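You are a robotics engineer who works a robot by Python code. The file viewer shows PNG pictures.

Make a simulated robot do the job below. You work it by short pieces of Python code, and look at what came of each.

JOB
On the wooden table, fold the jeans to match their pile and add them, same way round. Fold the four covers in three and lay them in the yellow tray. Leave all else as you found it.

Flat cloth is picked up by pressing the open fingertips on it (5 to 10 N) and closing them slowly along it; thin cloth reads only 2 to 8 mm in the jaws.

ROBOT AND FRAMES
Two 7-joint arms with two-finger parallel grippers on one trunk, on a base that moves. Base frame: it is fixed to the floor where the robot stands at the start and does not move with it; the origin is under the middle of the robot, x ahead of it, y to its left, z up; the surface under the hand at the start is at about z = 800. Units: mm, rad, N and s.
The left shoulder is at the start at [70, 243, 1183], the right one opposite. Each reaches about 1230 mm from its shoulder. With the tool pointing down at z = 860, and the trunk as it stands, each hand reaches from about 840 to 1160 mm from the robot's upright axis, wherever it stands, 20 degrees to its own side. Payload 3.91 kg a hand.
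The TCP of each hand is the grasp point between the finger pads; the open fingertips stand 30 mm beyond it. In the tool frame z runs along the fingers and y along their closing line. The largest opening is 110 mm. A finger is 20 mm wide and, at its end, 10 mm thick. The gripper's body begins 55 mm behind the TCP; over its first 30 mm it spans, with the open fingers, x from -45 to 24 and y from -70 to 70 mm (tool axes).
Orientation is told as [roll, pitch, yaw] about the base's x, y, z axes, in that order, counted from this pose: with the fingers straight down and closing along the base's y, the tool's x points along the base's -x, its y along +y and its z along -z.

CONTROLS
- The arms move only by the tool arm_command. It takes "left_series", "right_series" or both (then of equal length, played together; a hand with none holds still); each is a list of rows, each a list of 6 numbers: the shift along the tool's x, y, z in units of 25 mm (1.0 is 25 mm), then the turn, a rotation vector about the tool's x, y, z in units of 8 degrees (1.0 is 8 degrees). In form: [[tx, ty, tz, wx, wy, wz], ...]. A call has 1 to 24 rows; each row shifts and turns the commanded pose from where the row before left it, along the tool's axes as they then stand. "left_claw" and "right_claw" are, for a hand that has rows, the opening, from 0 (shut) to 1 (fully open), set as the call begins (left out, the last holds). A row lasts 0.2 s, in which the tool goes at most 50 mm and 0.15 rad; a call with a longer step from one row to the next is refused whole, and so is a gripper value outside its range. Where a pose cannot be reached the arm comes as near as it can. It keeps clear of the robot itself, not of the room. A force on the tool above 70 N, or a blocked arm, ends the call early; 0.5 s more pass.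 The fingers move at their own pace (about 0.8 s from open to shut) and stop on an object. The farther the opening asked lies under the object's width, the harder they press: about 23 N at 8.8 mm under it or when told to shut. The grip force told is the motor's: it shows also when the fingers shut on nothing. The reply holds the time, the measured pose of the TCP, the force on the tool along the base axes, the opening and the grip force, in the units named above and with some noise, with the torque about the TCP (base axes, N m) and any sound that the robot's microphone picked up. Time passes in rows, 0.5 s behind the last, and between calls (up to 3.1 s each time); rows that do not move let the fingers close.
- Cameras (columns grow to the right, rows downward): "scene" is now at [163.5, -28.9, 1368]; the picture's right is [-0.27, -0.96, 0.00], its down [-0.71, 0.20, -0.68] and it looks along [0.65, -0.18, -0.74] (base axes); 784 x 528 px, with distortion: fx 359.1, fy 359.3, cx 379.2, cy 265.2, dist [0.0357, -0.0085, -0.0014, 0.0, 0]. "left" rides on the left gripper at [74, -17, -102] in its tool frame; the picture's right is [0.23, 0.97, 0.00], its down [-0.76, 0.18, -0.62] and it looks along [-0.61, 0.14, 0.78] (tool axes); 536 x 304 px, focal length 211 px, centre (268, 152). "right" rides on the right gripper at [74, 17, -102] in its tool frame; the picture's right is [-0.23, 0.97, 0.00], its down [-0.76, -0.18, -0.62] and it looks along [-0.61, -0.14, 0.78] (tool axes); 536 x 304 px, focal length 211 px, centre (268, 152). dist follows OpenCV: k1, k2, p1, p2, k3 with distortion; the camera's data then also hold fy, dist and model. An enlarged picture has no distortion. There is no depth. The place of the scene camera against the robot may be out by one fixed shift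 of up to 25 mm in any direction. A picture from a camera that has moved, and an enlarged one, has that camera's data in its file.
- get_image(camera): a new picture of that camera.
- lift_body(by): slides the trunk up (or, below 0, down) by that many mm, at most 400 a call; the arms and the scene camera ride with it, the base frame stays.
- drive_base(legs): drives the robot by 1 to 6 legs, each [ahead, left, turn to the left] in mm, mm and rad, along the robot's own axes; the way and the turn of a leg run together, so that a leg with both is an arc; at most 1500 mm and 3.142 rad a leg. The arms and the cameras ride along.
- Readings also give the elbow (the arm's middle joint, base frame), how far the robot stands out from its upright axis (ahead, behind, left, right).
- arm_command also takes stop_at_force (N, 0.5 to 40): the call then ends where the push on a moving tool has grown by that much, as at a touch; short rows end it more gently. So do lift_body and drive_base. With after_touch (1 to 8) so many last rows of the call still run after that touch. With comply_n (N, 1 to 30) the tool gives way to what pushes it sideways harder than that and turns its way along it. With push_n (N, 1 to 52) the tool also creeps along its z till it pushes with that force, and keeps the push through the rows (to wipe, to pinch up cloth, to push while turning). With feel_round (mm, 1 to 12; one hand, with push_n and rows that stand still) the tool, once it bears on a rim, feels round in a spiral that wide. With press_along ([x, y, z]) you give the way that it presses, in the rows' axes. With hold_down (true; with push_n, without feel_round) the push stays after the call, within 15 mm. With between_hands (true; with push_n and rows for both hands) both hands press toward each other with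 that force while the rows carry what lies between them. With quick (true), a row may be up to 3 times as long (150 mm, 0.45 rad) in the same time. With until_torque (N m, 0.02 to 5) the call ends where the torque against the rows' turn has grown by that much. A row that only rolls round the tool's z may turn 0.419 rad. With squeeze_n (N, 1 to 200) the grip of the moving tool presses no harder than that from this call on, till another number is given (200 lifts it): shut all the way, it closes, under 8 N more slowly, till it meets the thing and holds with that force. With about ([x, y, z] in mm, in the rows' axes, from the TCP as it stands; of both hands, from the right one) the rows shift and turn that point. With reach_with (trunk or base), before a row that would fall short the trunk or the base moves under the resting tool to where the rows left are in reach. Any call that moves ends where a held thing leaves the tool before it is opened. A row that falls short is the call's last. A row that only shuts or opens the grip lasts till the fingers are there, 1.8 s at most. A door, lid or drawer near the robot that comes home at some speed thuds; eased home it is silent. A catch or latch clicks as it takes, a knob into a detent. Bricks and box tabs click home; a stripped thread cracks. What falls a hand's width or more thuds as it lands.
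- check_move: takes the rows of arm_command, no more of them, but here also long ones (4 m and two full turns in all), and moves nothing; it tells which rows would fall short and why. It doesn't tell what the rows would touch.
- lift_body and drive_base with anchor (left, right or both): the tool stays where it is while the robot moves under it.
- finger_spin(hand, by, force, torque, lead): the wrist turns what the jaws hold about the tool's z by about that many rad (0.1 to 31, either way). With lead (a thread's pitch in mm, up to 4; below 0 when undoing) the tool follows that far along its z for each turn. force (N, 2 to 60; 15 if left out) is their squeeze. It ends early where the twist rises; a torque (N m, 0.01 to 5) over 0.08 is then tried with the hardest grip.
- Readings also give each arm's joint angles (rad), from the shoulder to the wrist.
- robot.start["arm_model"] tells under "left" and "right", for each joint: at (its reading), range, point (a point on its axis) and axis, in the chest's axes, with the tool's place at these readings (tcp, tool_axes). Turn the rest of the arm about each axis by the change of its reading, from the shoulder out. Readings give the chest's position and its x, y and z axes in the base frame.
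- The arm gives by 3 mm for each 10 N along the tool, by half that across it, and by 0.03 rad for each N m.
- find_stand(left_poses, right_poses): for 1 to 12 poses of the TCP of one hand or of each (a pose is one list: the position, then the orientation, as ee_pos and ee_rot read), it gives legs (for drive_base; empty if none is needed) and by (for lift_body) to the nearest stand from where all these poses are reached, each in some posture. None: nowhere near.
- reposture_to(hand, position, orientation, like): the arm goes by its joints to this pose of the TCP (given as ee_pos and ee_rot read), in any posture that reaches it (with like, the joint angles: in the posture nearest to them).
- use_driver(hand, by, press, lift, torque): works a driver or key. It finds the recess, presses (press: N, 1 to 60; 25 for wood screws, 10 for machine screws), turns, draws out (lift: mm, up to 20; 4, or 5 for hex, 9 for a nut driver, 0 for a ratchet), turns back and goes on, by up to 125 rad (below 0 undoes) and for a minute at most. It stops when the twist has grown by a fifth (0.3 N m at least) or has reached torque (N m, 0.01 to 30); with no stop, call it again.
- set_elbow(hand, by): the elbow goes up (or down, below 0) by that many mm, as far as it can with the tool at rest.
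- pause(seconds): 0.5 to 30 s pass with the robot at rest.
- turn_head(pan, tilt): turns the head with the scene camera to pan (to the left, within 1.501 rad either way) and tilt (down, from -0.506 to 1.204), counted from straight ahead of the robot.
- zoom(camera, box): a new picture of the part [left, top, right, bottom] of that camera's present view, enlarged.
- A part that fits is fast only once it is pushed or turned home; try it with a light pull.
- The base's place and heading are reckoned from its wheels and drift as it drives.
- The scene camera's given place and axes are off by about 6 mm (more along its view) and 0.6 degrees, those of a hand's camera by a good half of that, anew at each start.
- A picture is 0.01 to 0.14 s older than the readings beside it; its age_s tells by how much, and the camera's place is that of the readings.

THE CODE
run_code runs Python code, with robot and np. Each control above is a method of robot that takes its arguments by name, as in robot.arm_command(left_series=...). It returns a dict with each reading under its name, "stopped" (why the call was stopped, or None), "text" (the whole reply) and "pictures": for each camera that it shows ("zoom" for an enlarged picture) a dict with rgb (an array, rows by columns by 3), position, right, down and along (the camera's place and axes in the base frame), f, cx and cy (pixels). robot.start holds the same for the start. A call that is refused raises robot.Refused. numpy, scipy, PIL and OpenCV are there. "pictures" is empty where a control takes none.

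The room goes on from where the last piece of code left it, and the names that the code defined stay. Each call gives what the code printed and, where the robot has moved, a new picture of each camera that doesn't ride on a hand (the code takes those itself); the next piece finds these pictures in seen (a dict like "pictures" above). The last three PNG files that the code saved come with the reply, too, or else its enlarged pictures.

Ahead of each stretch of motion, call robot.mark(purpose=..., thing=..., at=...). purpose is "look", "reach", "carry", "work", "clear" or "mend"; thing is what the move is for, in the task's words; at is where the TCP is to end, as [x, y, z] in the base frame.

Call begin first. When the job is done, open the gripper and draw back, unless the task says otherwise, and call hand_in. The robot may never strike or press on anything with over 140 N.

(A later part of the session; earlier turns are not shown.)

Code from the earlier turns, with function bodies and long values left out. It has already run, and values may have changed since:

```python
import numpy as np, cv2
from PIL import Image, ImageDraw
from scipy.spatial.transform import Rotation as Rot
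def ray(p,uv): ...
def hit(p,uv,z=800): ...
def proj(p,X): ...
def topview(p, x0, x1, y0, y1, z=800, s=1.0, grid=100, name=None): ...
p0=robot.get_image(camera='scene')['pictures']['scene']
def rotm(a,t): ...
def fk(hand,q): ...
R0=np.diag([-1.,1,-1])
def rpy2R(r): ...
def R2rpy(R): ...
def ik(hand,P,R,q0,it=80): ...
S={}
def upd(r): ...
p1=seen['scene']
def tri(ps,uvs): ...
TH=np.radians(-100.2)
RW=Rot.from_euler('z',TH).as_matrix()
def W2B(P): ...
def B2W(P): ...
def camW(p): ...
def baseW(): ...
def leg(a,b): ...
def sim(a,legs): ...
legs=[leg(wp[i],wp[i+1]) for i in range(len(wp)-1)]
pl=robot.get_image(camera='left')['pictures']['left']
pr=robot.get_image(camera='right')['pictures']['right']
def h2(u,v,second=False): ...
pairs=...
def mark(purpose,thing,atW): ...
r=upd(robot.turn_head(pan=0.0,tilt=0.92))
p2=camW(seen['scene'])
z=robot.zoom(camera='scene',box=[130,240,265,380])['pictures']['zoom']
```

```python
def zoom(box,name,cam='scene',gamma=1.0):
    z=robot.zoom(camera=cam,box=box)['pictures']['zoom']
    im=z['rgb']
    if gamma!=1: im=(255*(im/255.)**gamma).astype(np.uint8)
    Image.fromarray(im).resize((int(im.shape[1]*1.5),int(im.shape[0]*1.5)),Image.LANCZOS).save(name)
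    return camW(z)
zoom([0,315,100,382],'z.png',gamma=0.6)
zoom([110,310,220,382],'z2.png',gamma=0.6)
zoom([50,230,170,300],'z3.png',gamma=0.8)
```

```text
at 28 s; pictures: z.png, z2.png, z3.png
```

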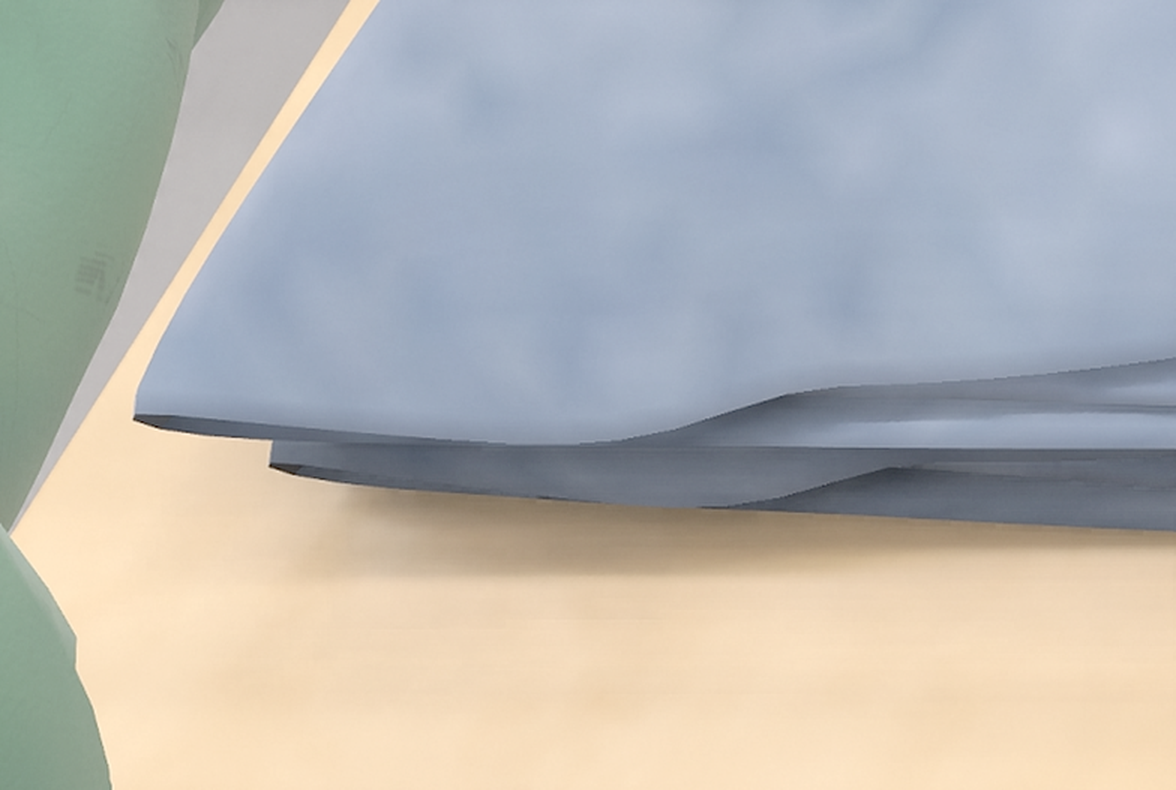

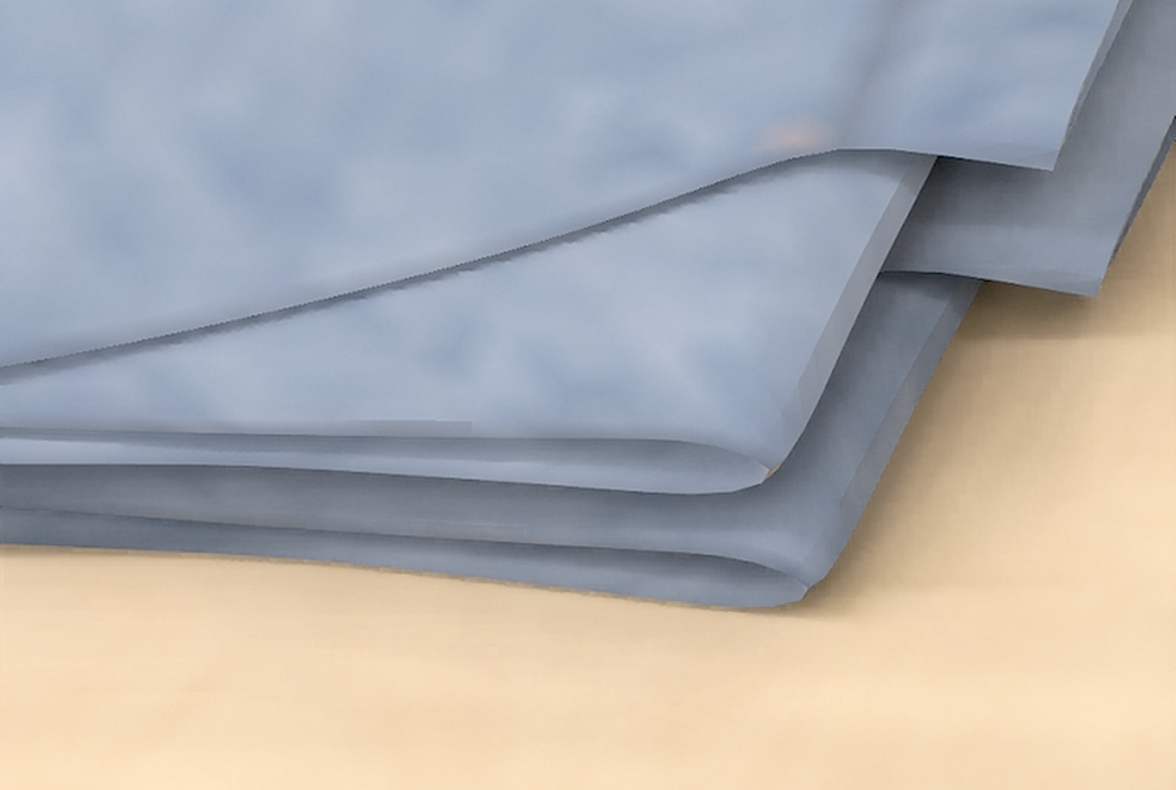

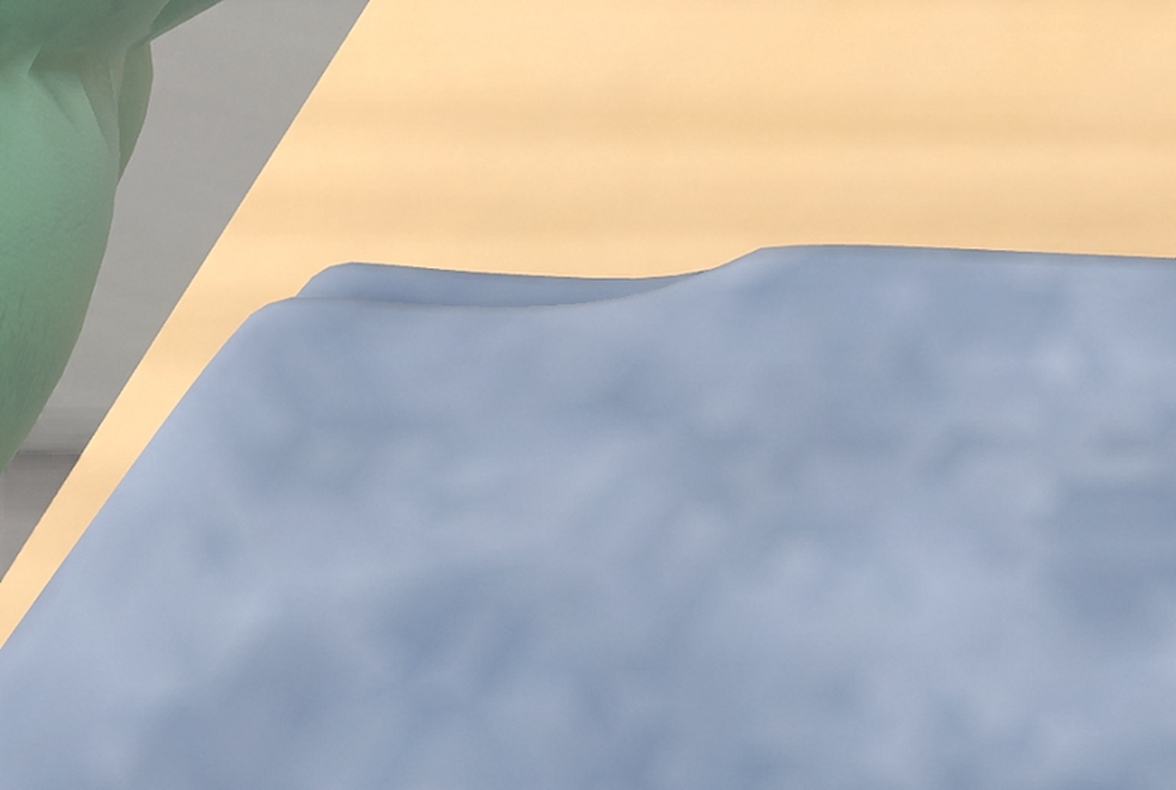

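```python
def poseB(h,r=None):
    r=r or S
    return np.array(r[h+'_ee_pos'],float), rpy2R(r[h+'_ee_rot'])
def poseW(h,r=None):
    P,R=poseB(h,r); return B2W(P), RW.T@R
def tipcorners(P,R,w):
    out=[]
    for s in(-1,1):
        for (x,y) in[(-10,0),(10,0),(10,10),(-10,10)]:
            out.append(P+R@np.array([x,s*(w/2+y),30]))
    return np.array(out)
def overlay(z,pts,name,k=1.5,col=(255,0,0)):
    im=np.array(Image.fromarray(z['rgb']).resize((int(z['rgb'].shape[1]*k),int(z['rgb'].shape[0]*k)),Image.LANCZOS))
    for u,v in proj(z,pts): cv2.circle(im,(int(round((u+.5)*k)),int(round((v+.5)*k))),2,col,-1)
    Image.fromarray(im).save(name)
z=camW(robot.zoom(camera='scene',box=[330,30,570,130])['pictures']['zoom'])
pts=np.vstack([tipcorners(*poseW(h),110) for h in('left','right')])
overlay(z,pts,'z.png')
print(proj(z,pts)*1.5)
st=robot.start
pts0=np.vstack([tipcorners(*poseB(h,st),110) for h in('left','right')])
q=dict(p0); 
im=np.array(Image.fromarray(p0['rgb']).resize((784*5,528*5),Image.LANCZOS))
for u,v in proj(p0,pts0): cv2.circle(im,(int(round((u+.5)*5)),int(round((v+.5)*5))),2,(255,0,0),-1)
Image.fromarray(im[500:950,1100:2200]).save('z2.png')
print(robot.find_stand(right_poses=[list(W2B([890,1100,835]))+[0,0,TH]]))
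```

```text
[[361.32043827 488.77127274]
 [363.10904115 513.12910102]
 [386.03120945 513.20011884]
 [383.89596795 488.84176202]
 [112.92285144 487.99568223]
 [110.89636328 512.34769174]
 [ 87.9616792  512.27663515]
 [ 90.33518176 487.92515505]
 [904.13492466 543.78185854]
 [914.02664052 568.40506008]
 [936.43766602 568.39028879]
 [926.21448927 543.76686559]
 [661.31178411 543.94674565]
 [667.55900466 568.56750896]
 [645.15773158 568.58227382]
 [639.2416857  543.96173217]]
{'stopped': None, 'text': 'legs: [[450.0, 0.0, 0.0]]\nby: -100.0', 'legs': [[450.0, 0.0, 0.0]], 'by': -100.0, 'pictures': {}}
at 28 s; pictures: scene, z.png, z2.png
```

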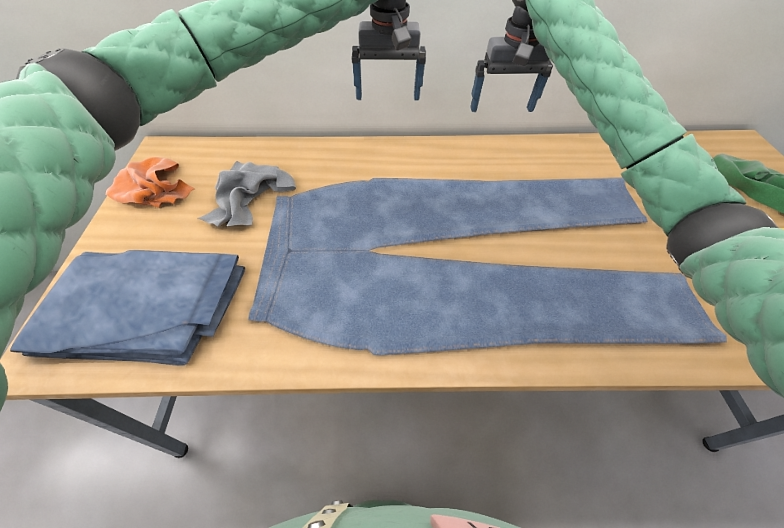

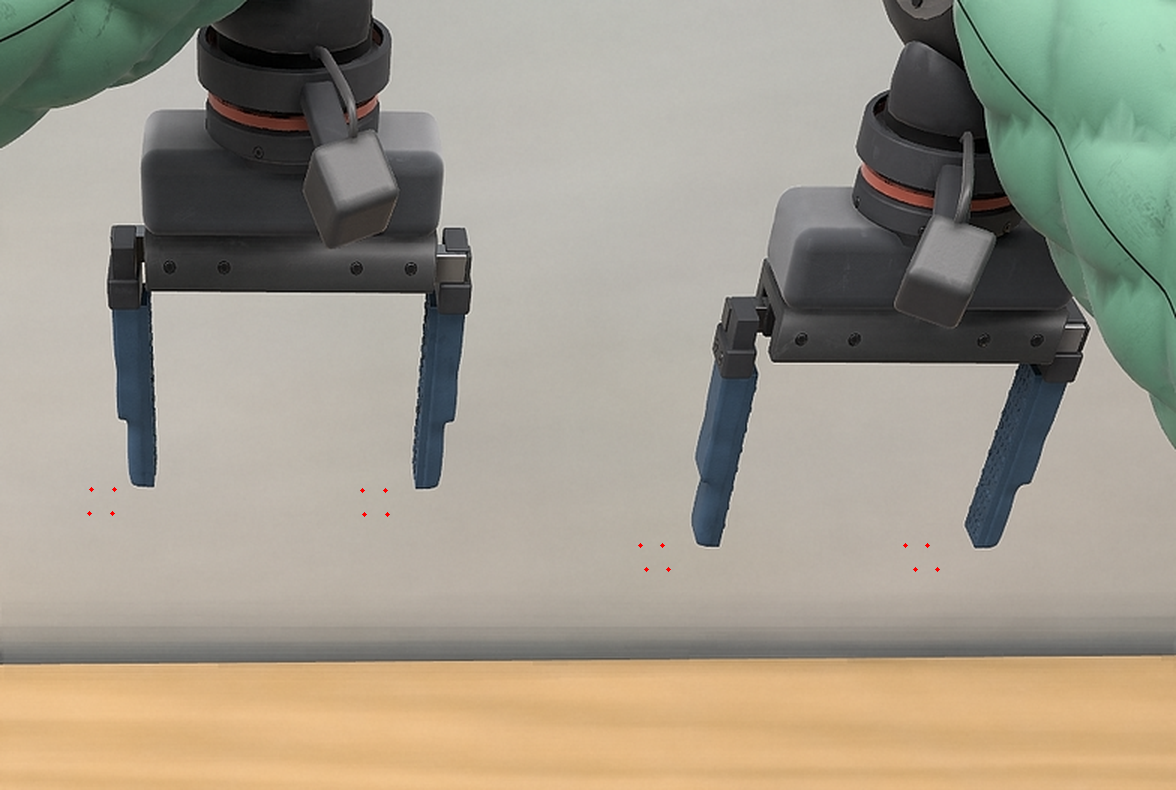

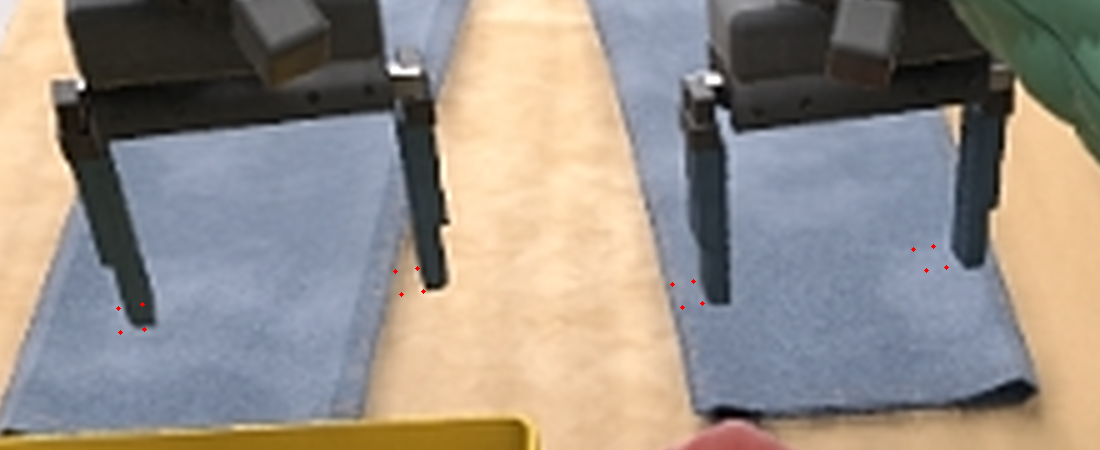

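```python
from scipy.optimize import least_squares
CAL=[]  # (cam dict raw, X, uv, sigma_px)
def addcal(cam,X,uv,sig): CAL.append(({k:v for k,v in cam.items() if k!='rgb'},np.array(X,float),np.array(uv,float),sig))
def tip(P,R,w,s,x=7): return P+R@np.array([x,s*(w/2+5),30])
Pl,Rl=poseW('left');Pr,Rr=poseW('right')
for X,uv in[(tip(Pl,Rl,110,1),(143,487)),(tip(Pl,Rl,110,-1),(427,489)),(tip(Pr,Rr,110,1),(708,547)),(tip(Pr,Rr,110,-1),(986,548))]:
    addcal(z,X,np.array(uv)/1.5-.5,2.0)
Pl,Rl=poseB('left',st);Pr,Rr=poseB('right',st)
for X,uv in[(tip(Pl,Rl,110,1),(142,326)),(tip(Pl,Rl,110,-1),(436,289)),(tip(Pr,Rr,110,1),(718,304)),(tip(Pr,Rr,110,-1),(972,267))]:
    addcal(p0,X,(np.array(uv)+[1100,500])/5-.5,0.7)
CC=np.zeros(6)
def corr(p,c=None):
    c=CC if c is None else c
    M=np.stack([p['right'],p['down'],p['along']],1)
    q=dict(p); q['position']=np.array(p['position'])+M@c[:3]
    M2=M@Rot.from_rotvec(c[3:]).as_matrix()
    q['right'],q['down'],q['along']=M2.T
    return q
def fitcal():
    global CC
    def res(c):
        o=[(proj(corr(p,c),X)[0]-uv)/s for p,X,uv,s in CAL]
        return np.r_[np.concatenate(o),c[:3]/16,c[3:]/0.007]
    f=least_squares(res,CC,x_scale=[1,1,1,.001,.001,.001]); CC=f.x
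    print('cal',CC[:3].round(1),np.degrees(CC[3:]).round(2)); print(f.fun[:-6].round(1))
fitcal()
q2=corr(p2)
print(hit(q2,[[143,136],[755,130],[3,394],[760,385]],800))
topview(q2,-100,1000,300,2200,z=805,s=0.75,name='top.png');
```

```text
cal [-23.7  -3.7  32.5] [0.24 0.37 0.34]
[-2.8  2.  -2.1  1.4  1.1  1.1  1.1  0.4  0.7 -0.3 -0.1 -1.3  1.8 -1.9
  0.9 -2.3]
[[ 9.22150685e+02  2.07239165e+03  8.00000000e+02]
 [ 8.46503461e+02 -8.60398153e+00  8.00000000e+02]
 [ 5.52354910e+01  2.04976777e+03  8.00000000e+02]
 [ 1.22749466e+00  5.50614574e+02  8.00000000e+02]]
at 28 s; pictures: top.png
```

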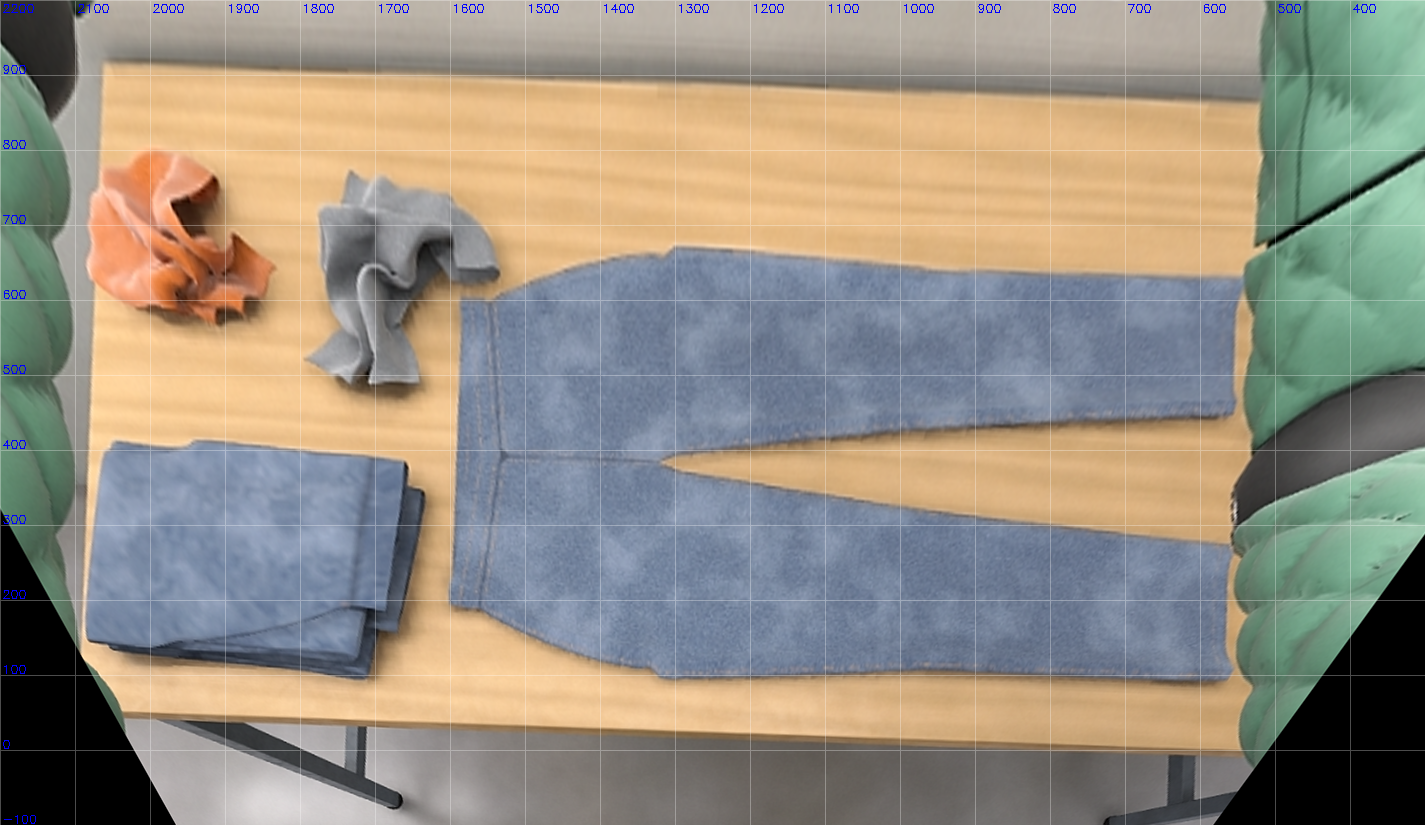

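```python
from scipy.interpolate import PchipInterpolator, CubicSpline
from scipy.spatial.transform import Slerp
# square the work frame with the table as now seen
ORG=W2B([-20,0,0]); TH=TH-np.radians(2.0); RW=Rot.from_euler('z',TH).as_matrix()
def TR(yaw=0,pitch=0,roll=0):
    # degrees; yaw first (about z), then lean about table Y (pitch>0: fingers point to +X) and table X (roll>0: fingers point to +Y)
    return (Rot.from_euler('x',roll,degrees=True)*Rot.from_euler('y',-pitch,degrees=True)*Rot.from_euler('z',yaw,degrees=True)).as_matrix()@R0
def AT(tipP,R): return (np.array(tipP,float)-30*R[:,2],R)   # pose from fingertip midpoint
def tipW(h): P,R=poseW(h); return P+30*R[:,2]
def plan(paths,v=200,w=0.65,starts=None,ease=True,nmin=2,lin=False):
    hs=list(paths); K=len(paths[hs[0]])
    W={h:[(starts or {}).get(h) or poseW(h)]+list(paths[h]) for h in hs}
    d=np.zeros(K)
    for h in hs:
        for i in range(K):
            a,b=W[h][i],W[h][i+1]
            d[i]=max(d[i],np.linalg.norm(b[0]-a[0])/v,Rot.from_matrix(a[1].T@b[1]).magnitude()/w,1e-3)
    t=np.r_[0,np.cumsum(d)]
    ts=np.unique(np.r_[np.linspace(0,t[-1],400),t])
    D={}
    for h in hs:
        Ps=np.array([x[0] for x in W[h]])
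        P=np.stack([np.interp(ts,t,Ps[:,j]) for j in range(3)],1) if (lin or K==1) else PchipInterpolator(t,Ps)(ts)
        D[h]=(P,Slerp(t,Rot.from_matrix([x[1] for x in W[h]])))
    ds=np.zeros(len(ts)-1)
    for h in hs:
        P,sl=D[h]; Rs=sl(ts)
        ds=np.maximum(ds,np.maximum(np.linalg.norm(np.diff(P,axis=0),axis=1)/v,(Rs[:-1].inv()*Rs[1:]).magnitude()/w))
    s=np.r_[0,np.cumsum(ds+1e-9)]
    n=max(nmin,int(np.ceil(s[-1]/0.2+(1.0 if ease else 0))))
    wt=np.ones(n)
    if ease and n>=3: wt[0]=.6; wt[-1]=.4
    sk=np.r_[0,np.cumsum(wt)]/wt.sum()*s[-1]; tk=np.clip(np.interp(sk,s,ts),0,t[-1])
    rows={}
    for h in hs:
        P,sl=D[h]; Pk=np.stack([np.interp(tk,ts,P[:,j]) for j in range(3)],1); Rk=sl(tk).as_matrix()
        rows[h]=[[float(x) for x in np.r_[Rk[i].T@(Pk[i+1]-Pk[i])/25,Rot.from_matrix(Rk[i].T@Rk[i+1]).as_rotvec()/np.radians(8)]] for i in range(n)]
    return rows
def rep(r=None):
    for h in('left','right'):
        P,R=poseW(h); F=np.array(S[h+'_wrist_force'])@RW
        print(h[0].upper(),'tip',(P+30*R[:,2]).round(1),'rpy',np.degrees(R2rpy(R)).round(1),'F',F.round(1),'w',S[h+'_width'],'g',S[h+'_gripper_force'],'elb',B2W(S[h+'_elbow']).round())
    if r is not None:
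        ex=[l for l in r['text'].split('\n') if l.split(':')[0] not in robot.start and not l.startswith('time')]
        print('t',S['time'],'stopped',r['stopped'],ex)
def chk(rows):
    n=len(next(iter(rows.values())))
    if n>24:
        print('rows',n,'(first 24 only)')
    t=robot.check_move(**{h+'_series':v[:24] for h,v in rows.items()})['text']; print(n,'rows:',t); return t
def run(rows,claw={},quiet=False,**kw):
    n=len(next(iter(rows.values()))); m=int(np.ceil(n/24)); k=int(np.ceil(n/m))
    for i in range(0,n,k):
        a={h+'_series':v[i:i+k] for h,v in rows.items()}
        if i==0: a.update({h+'_claw':float(c) for h,c in claw.items()})
        r=upd(robot.arm_command(**a,**kw))
        if r['stopped']: break
    if not quiet or r['stopped']: rep(r)
    return r
def pic(cam='scene'):
    p=camW(robot.get_image(camera=cam)['pictures'][cam])
    return corr(p) if cam=='scene' else p
print(baseW()); rep()
q=pic(); topview(q,-100,1000,300,2200,z=805,s=0.75,name='top.png');
b=baseW(); sh=np.array([b[0]+395,b[1]-1040,0]); print(sh)
for dz in(0,60,100):
    o=sh+[0,0,dz]
    chk(plan({'left':[AT(np.array([590,1500,810])+o,TR(-90))],'right':[AT(np.array([620,580,810])+o,TR(90))]},v=240,w=.72))
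```

```text
[-4.21008209e+02  1.29697996e+03 -5.27350446e-03]
L tip [ 488.3 1290.6 1137.9] rpy [ 0.2  0.1 -0.3] F [0.1 0.  0.3] w 110.0 g 0.1 elb [ 165. 1680. 1298.]
R tip [ 484.8 1043.5 1112.8] rpy [ 0.   0.1 -0.3] F [-0.2 -0.1 -0.1] w 110.0 g 0.2 elb [  72.  818. 1140.]
[-26.00820859 256.97996382   0.        ]
13 rows: every row is in reach
13 rows: every row is in reach
12 rows: every row is in reach
at 28 s; pictures: scene, top.png
```

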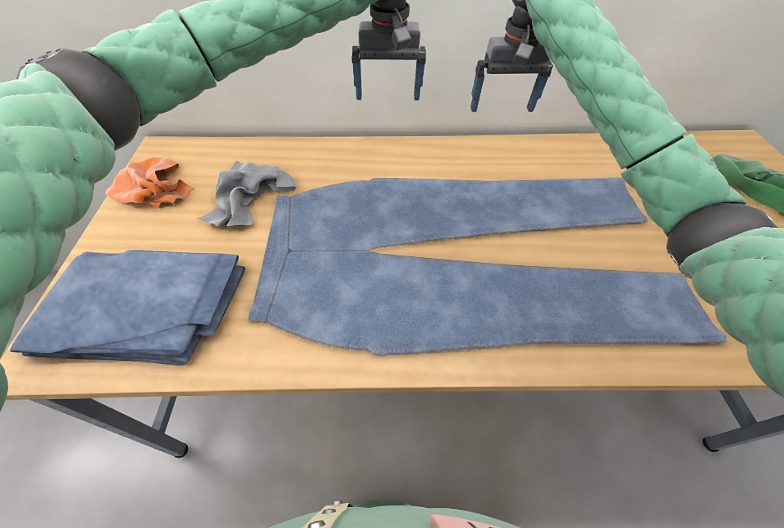

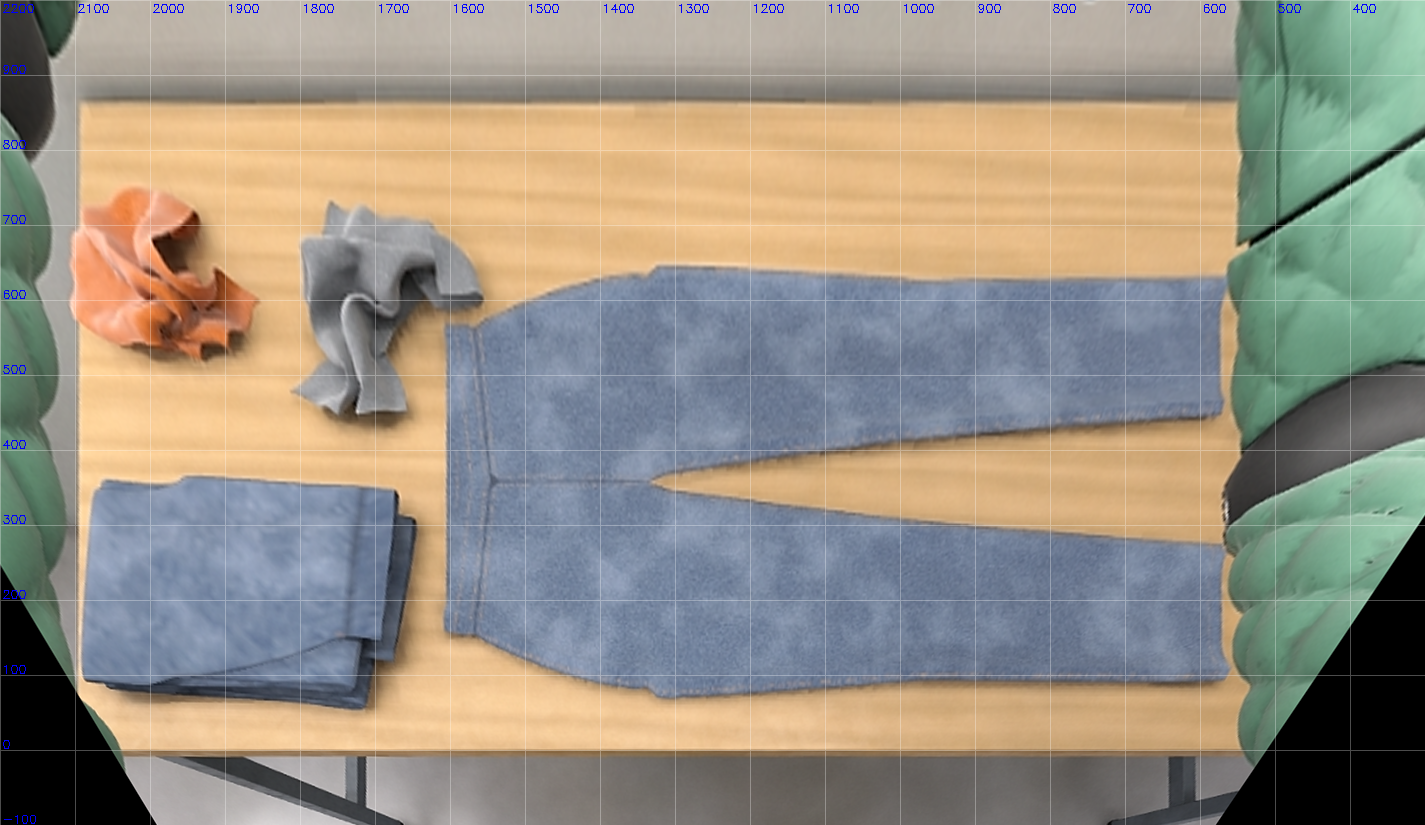

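```python
def drive(X,Y,h=0.0,**kw):
    r=upd(robot.drive_base(legs=[leg(baseW(),[X,Y,h])],**kw))
    ex=[l for l in r['text'].split('\n') if l.split(':')[0] not in robot.start]
    print('base',baseW().round(3),r['stopped'],ex); return r
mark('reach','jeans',[578,1490,900])
drive(-380,1075)
rows=plan({'left':[AT([572,1490,870],TR(-90))],'right':[AT([600,660,870],TR(90))]},v=230,w=.7)
if 'every row' in chk(rows):
    run(rows,claw={'left':.4,'right':.4})
q=pic(); pl=pic('left'); pr=pic('right')
topview(q,-100,1000,300,2000,z=805,s=0.75,name='top.png')
def hands(name='h.png',k=2):
    global pl,pr
    pl=pic('left'); pr=pic('right')
    Image.fromarray(np.vstack([pl['rgb'],pr['rgb']])).resize((int(536*k),int(608*k)),Image.LANCZOS).save(name)
hands()
a=topview(pl,400,750,1250,1650,z=805,s=1.6,grid=50); b=topview(pr,400,750,500,900,z=805,s=1.6,grid=50)
Image.fromarray(np.hstack([a,b])).save('ht.png')
```

```text
base [-3.823200e+02  1.071667e+03 -3.000000e-03] None []
13 rows: every row is in reach
L tip [ 570.7 1491.9  872.1] rpy [  0.    0.1 -89.9] F [-0.3  0.3  0.3] w 43.6 g 0.1 elb [  95. 1636. 1226.]
R tip [600.3 663.  871.4] rpy [-0.1  0.2 90.2] F [-0.   0.1 -0.2] w 43.8 g 0.1 elb [ 101.  556. 1165.]
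t 34.5 stopped None ["left joints allow a turn about the tool's z of: [1.745, -4.189]", "right joints allow a turn about the tool's z of: [4.538, -1.745]"]
at 35 s; pictures: scene, top.png, h.png, ht.png
```

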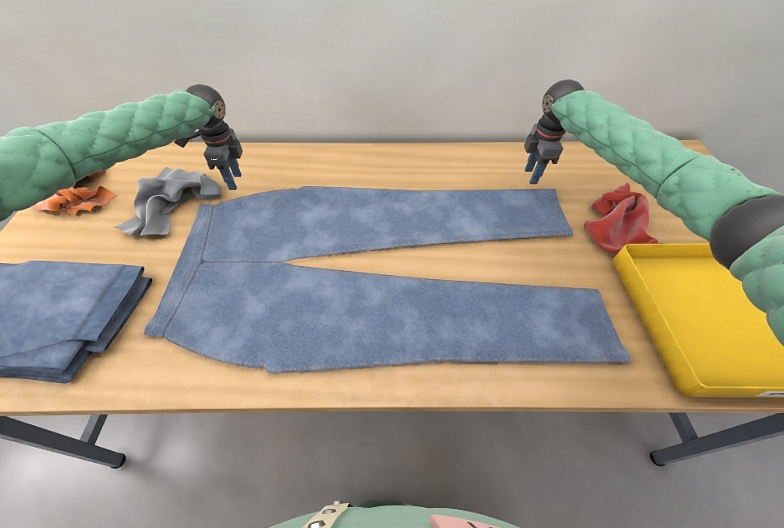

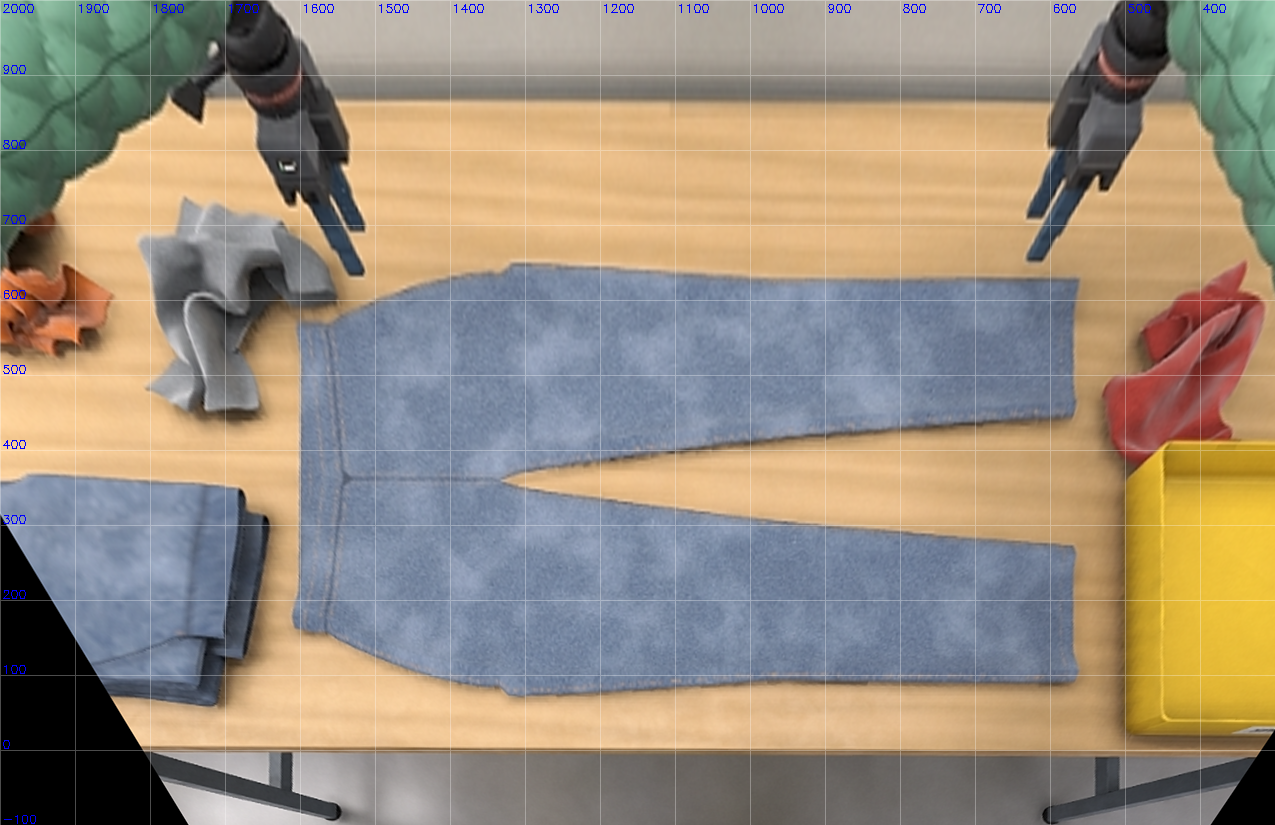

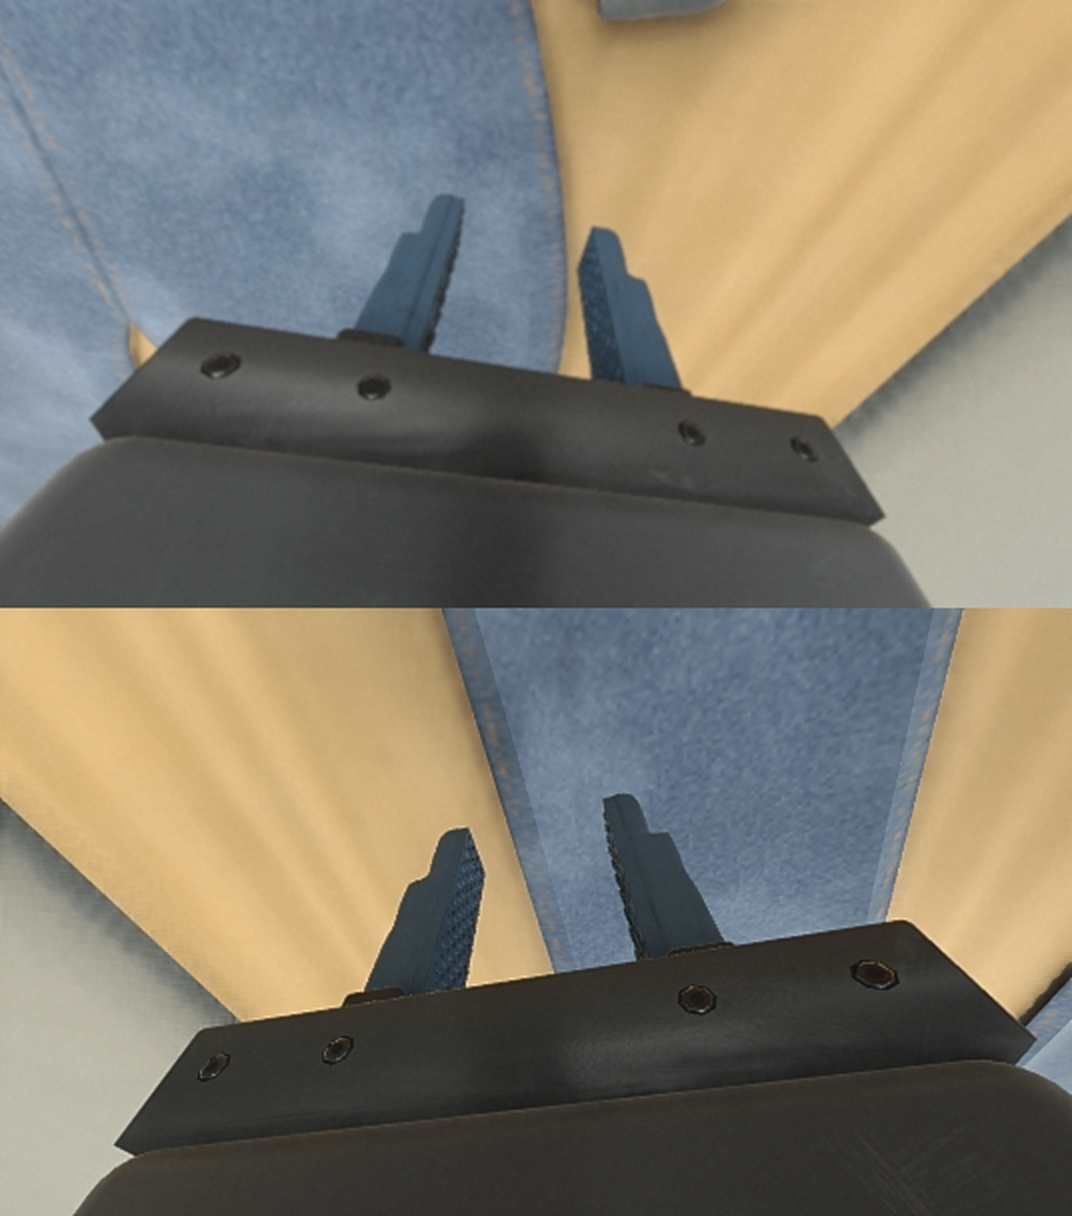

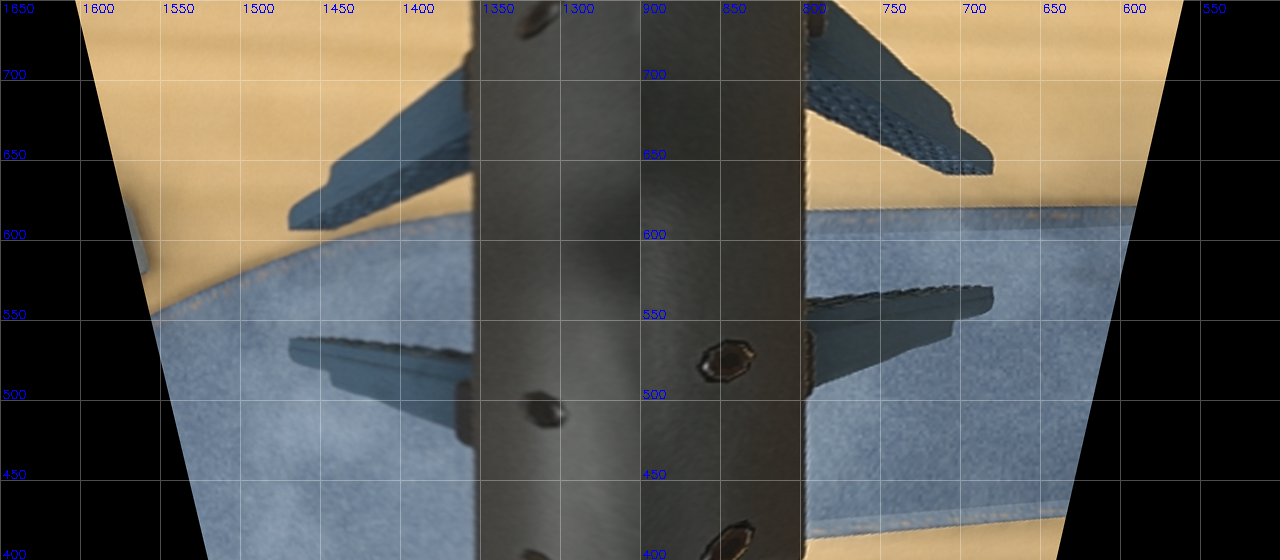

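```python
ZZ={}
def tipzoom(name='z.png',half=28,hs=('left','right')):
    q=pic(); ims=[]
    for h in hs:
        P,R=poseW(h); u,v=proj(q,P+20*R[:,2])[0]
        z=camW(robot.zoom(camera='scene',box=[int(u-half*1.485),int(v-half),int(u+half*1.485),int(v+half)])['pictures']['zoom'])
        ZZ[h]=(z,P,R,S[h+'_width'])
        im=z['rgb'].copy()
        for a,b in proj(corr(z),tipcorners(P,R,S[h+'_width'])): cv2.circle(im,(int(round(a)),int(round(b))),2,(255,0,0),-1)
        ims.append(im); print(h,im.shape)
    Image.fromarray(np.hstack(ims)).save(name)
tipzoom()
```

```text
left (527, 784, 3)
right (527, 784, 3)
at 35 s; pictures: z.png
```

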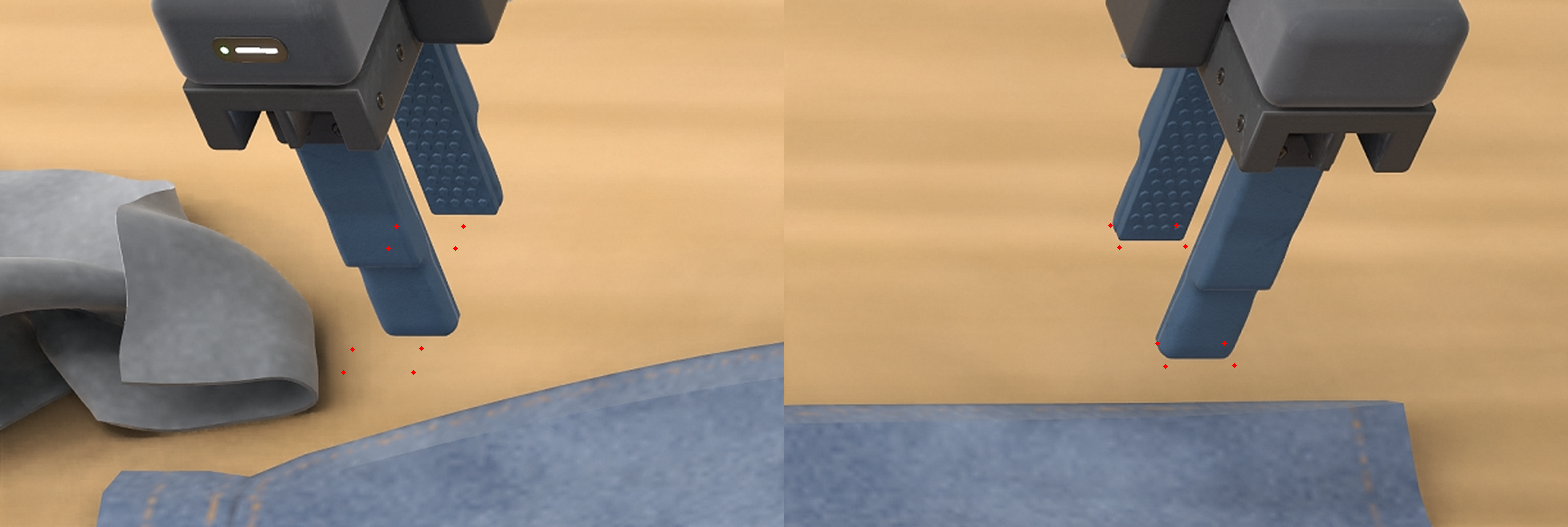

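```python
def caltips(h,far,near,sig=2.5):
    z,P,R,w=ZZ[h]
    s=1 if (R[:,1]@ (P-z['position']))>0 else -1
    if far is not None: addcal(z,P+R@np.array([0,s*w/2,30]),far,sig)
    if near is not None: addcal(z,P+R@np.array([0,-s*(w/2+9),29.5]),near,sig*1.5)
CAL=[(p,X,uv,s*2) for p,X,uv,s in CAL]
caltips('left',(463.5,214),(422,335)); caltips('right',(367,240),(413,358))
fitcal()
q=pic(); topview(q,-100,1000,300,2000,z=805,s=0.75,name='top.png')
for zz in(795,800,805,810):
    print(zz,hit(corr(ZZ['left'][0]),[[250,476],[500,395],[780,343]],zz).round(),hit(corr(ZZ['right'][0]),[[620,403],[300,403]],zz).round())
print(hit(pl,[[530/2,0],[556/2,130/2]],805).round(),hit(pr,[[442/2,0],[485/2,(750-608)/2]],805).round())
```

```text
cal [-8.4 -6.9 13.5] [-0.48 -0.51 -0.41]
[-0.7  1.  -1.3  1.  -0.3  0.9 -0.7  0.9  2.6 -1.6  1.1 -1.7  1.3 -1.8
  0.4 -1.7 -0.3  0.8 -0.8 -0.2  0.7  0.1 -0.4 -0.4]
795 [[ 560. 1576.  795.]
 [ 597. 1506.  795.]
 [ 622. 1420.  795.]] [[635. 553. 795.]
 [634. 657. 795.]]
800 [[ 555. 1573.  800.]
 [ 592. 1503.  800.]
 [ 616. 1418.  800.]] [[630. 557. 800.]
 [629. 660. 800.]]
805 [[ 550. 1569.  805.]
 [ 586. 1500.  805.]
 [ 611. 1416.  805.]] [[624. 560. 805.]
 [623. 663. 805.]]
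810 [[ 545. 1566.  810.]
 [ 581. 1497.  810.]
 [ 606. 1413.  810.]] [[619. 564. 810.]
 [618. 666. 810.]]
[[ 553. 1556.  805.]
 [ 575. 1512.  805.]] [[621. 590. 805.]
 [620. 644. 805.]]
at 35 s; pictures: top.png
```

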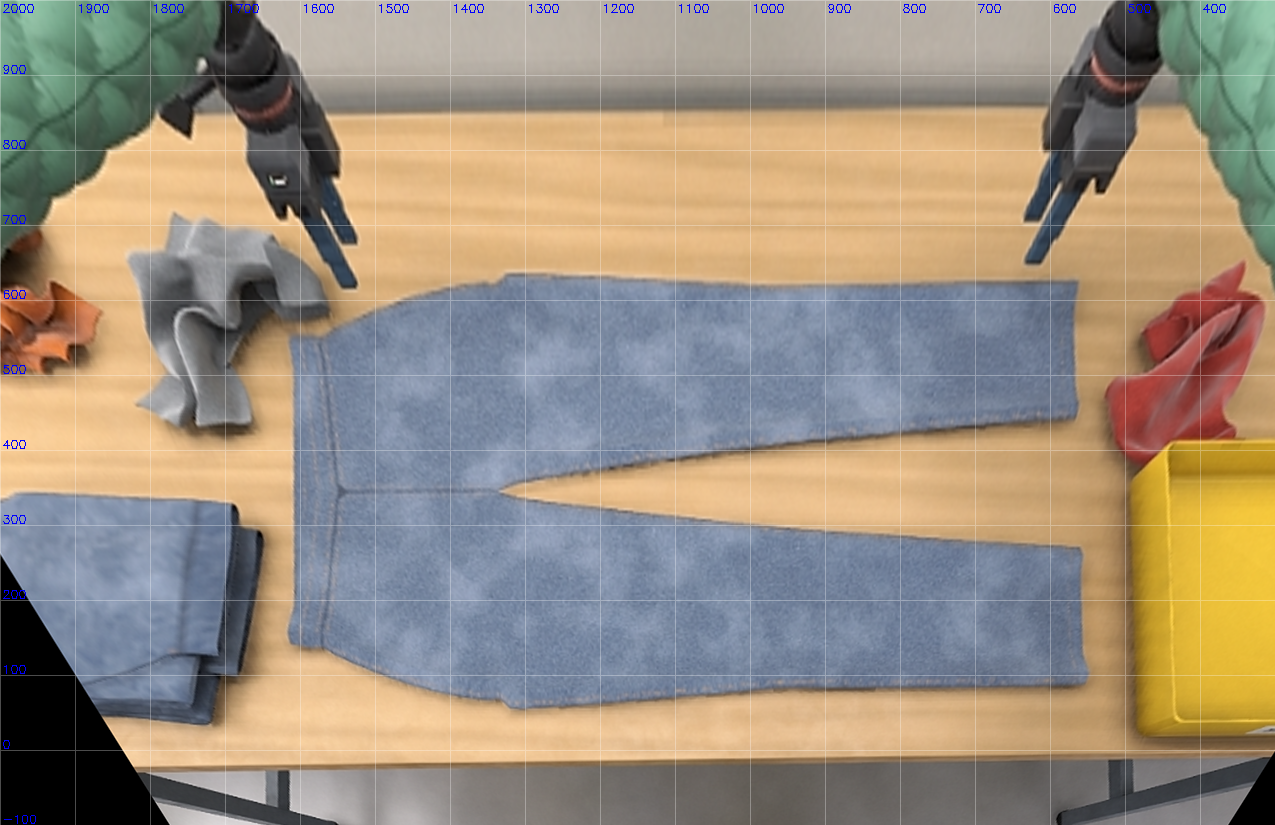

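```python
mark('reach','jeans',[555,1490,836])
run(plan({'left':[AT([555,1490,818],TR(-90))],'right':[AT([590,660,818],TR(90))]},v=110))
Z6=[0.]*6
r=run({'left':[Z6]*6,'right':[Z6]*6},push_n=7)
hands(); tipzoom()
```

```text
L tip [ 554.9 1489.9  817.7] rpy [ -0.1   0.1 -89.9] F [-0.   0.1  0.3] w 43.6 g 0.1 elb [  87. 1632. 1199.]
R tip [588.5 659.  820.2] rpy [-0.1  0.2 90.2] F [-0.4  0.2 -0.1] w 43.8 g 0.1 elb [  94.  563. 1143.]
t 36.5 stopped None ["left joints allow a turn about the tool's z of: [1.745, -4.189]", "right joints allow a turn about the tool's z of: [4.538, -1.571]"]
L tip [ 555.3 1489.9  803.3] rpy [ -0.1   0.1 -89.9] F [-0.5  0.8  4. ] w 43.6 g 0.1 elb [  89. 1625. 1192.]
R tip [588.5 658.7 803.5] rpy [ 0.   0.2 90.2] F [0.2 1.  1.4] w 43.8 g 0.0 elb [  95.  570. 1137.]
t 38.2 stopped None ['left_mean force: [0.25, -0.2, 0.93]', 'right_mean force: [-0.04, -0.04, 0.17]', "left joints allow a turn about the tool's z of: [1.745, -4.363]", "right joints allow a turn about the tool's z of: [4.538, -1.571]"]
left (527, 784, 3)
right (527, 784, 3)
at 38 s; pictures: scene, h.png, z.png
```

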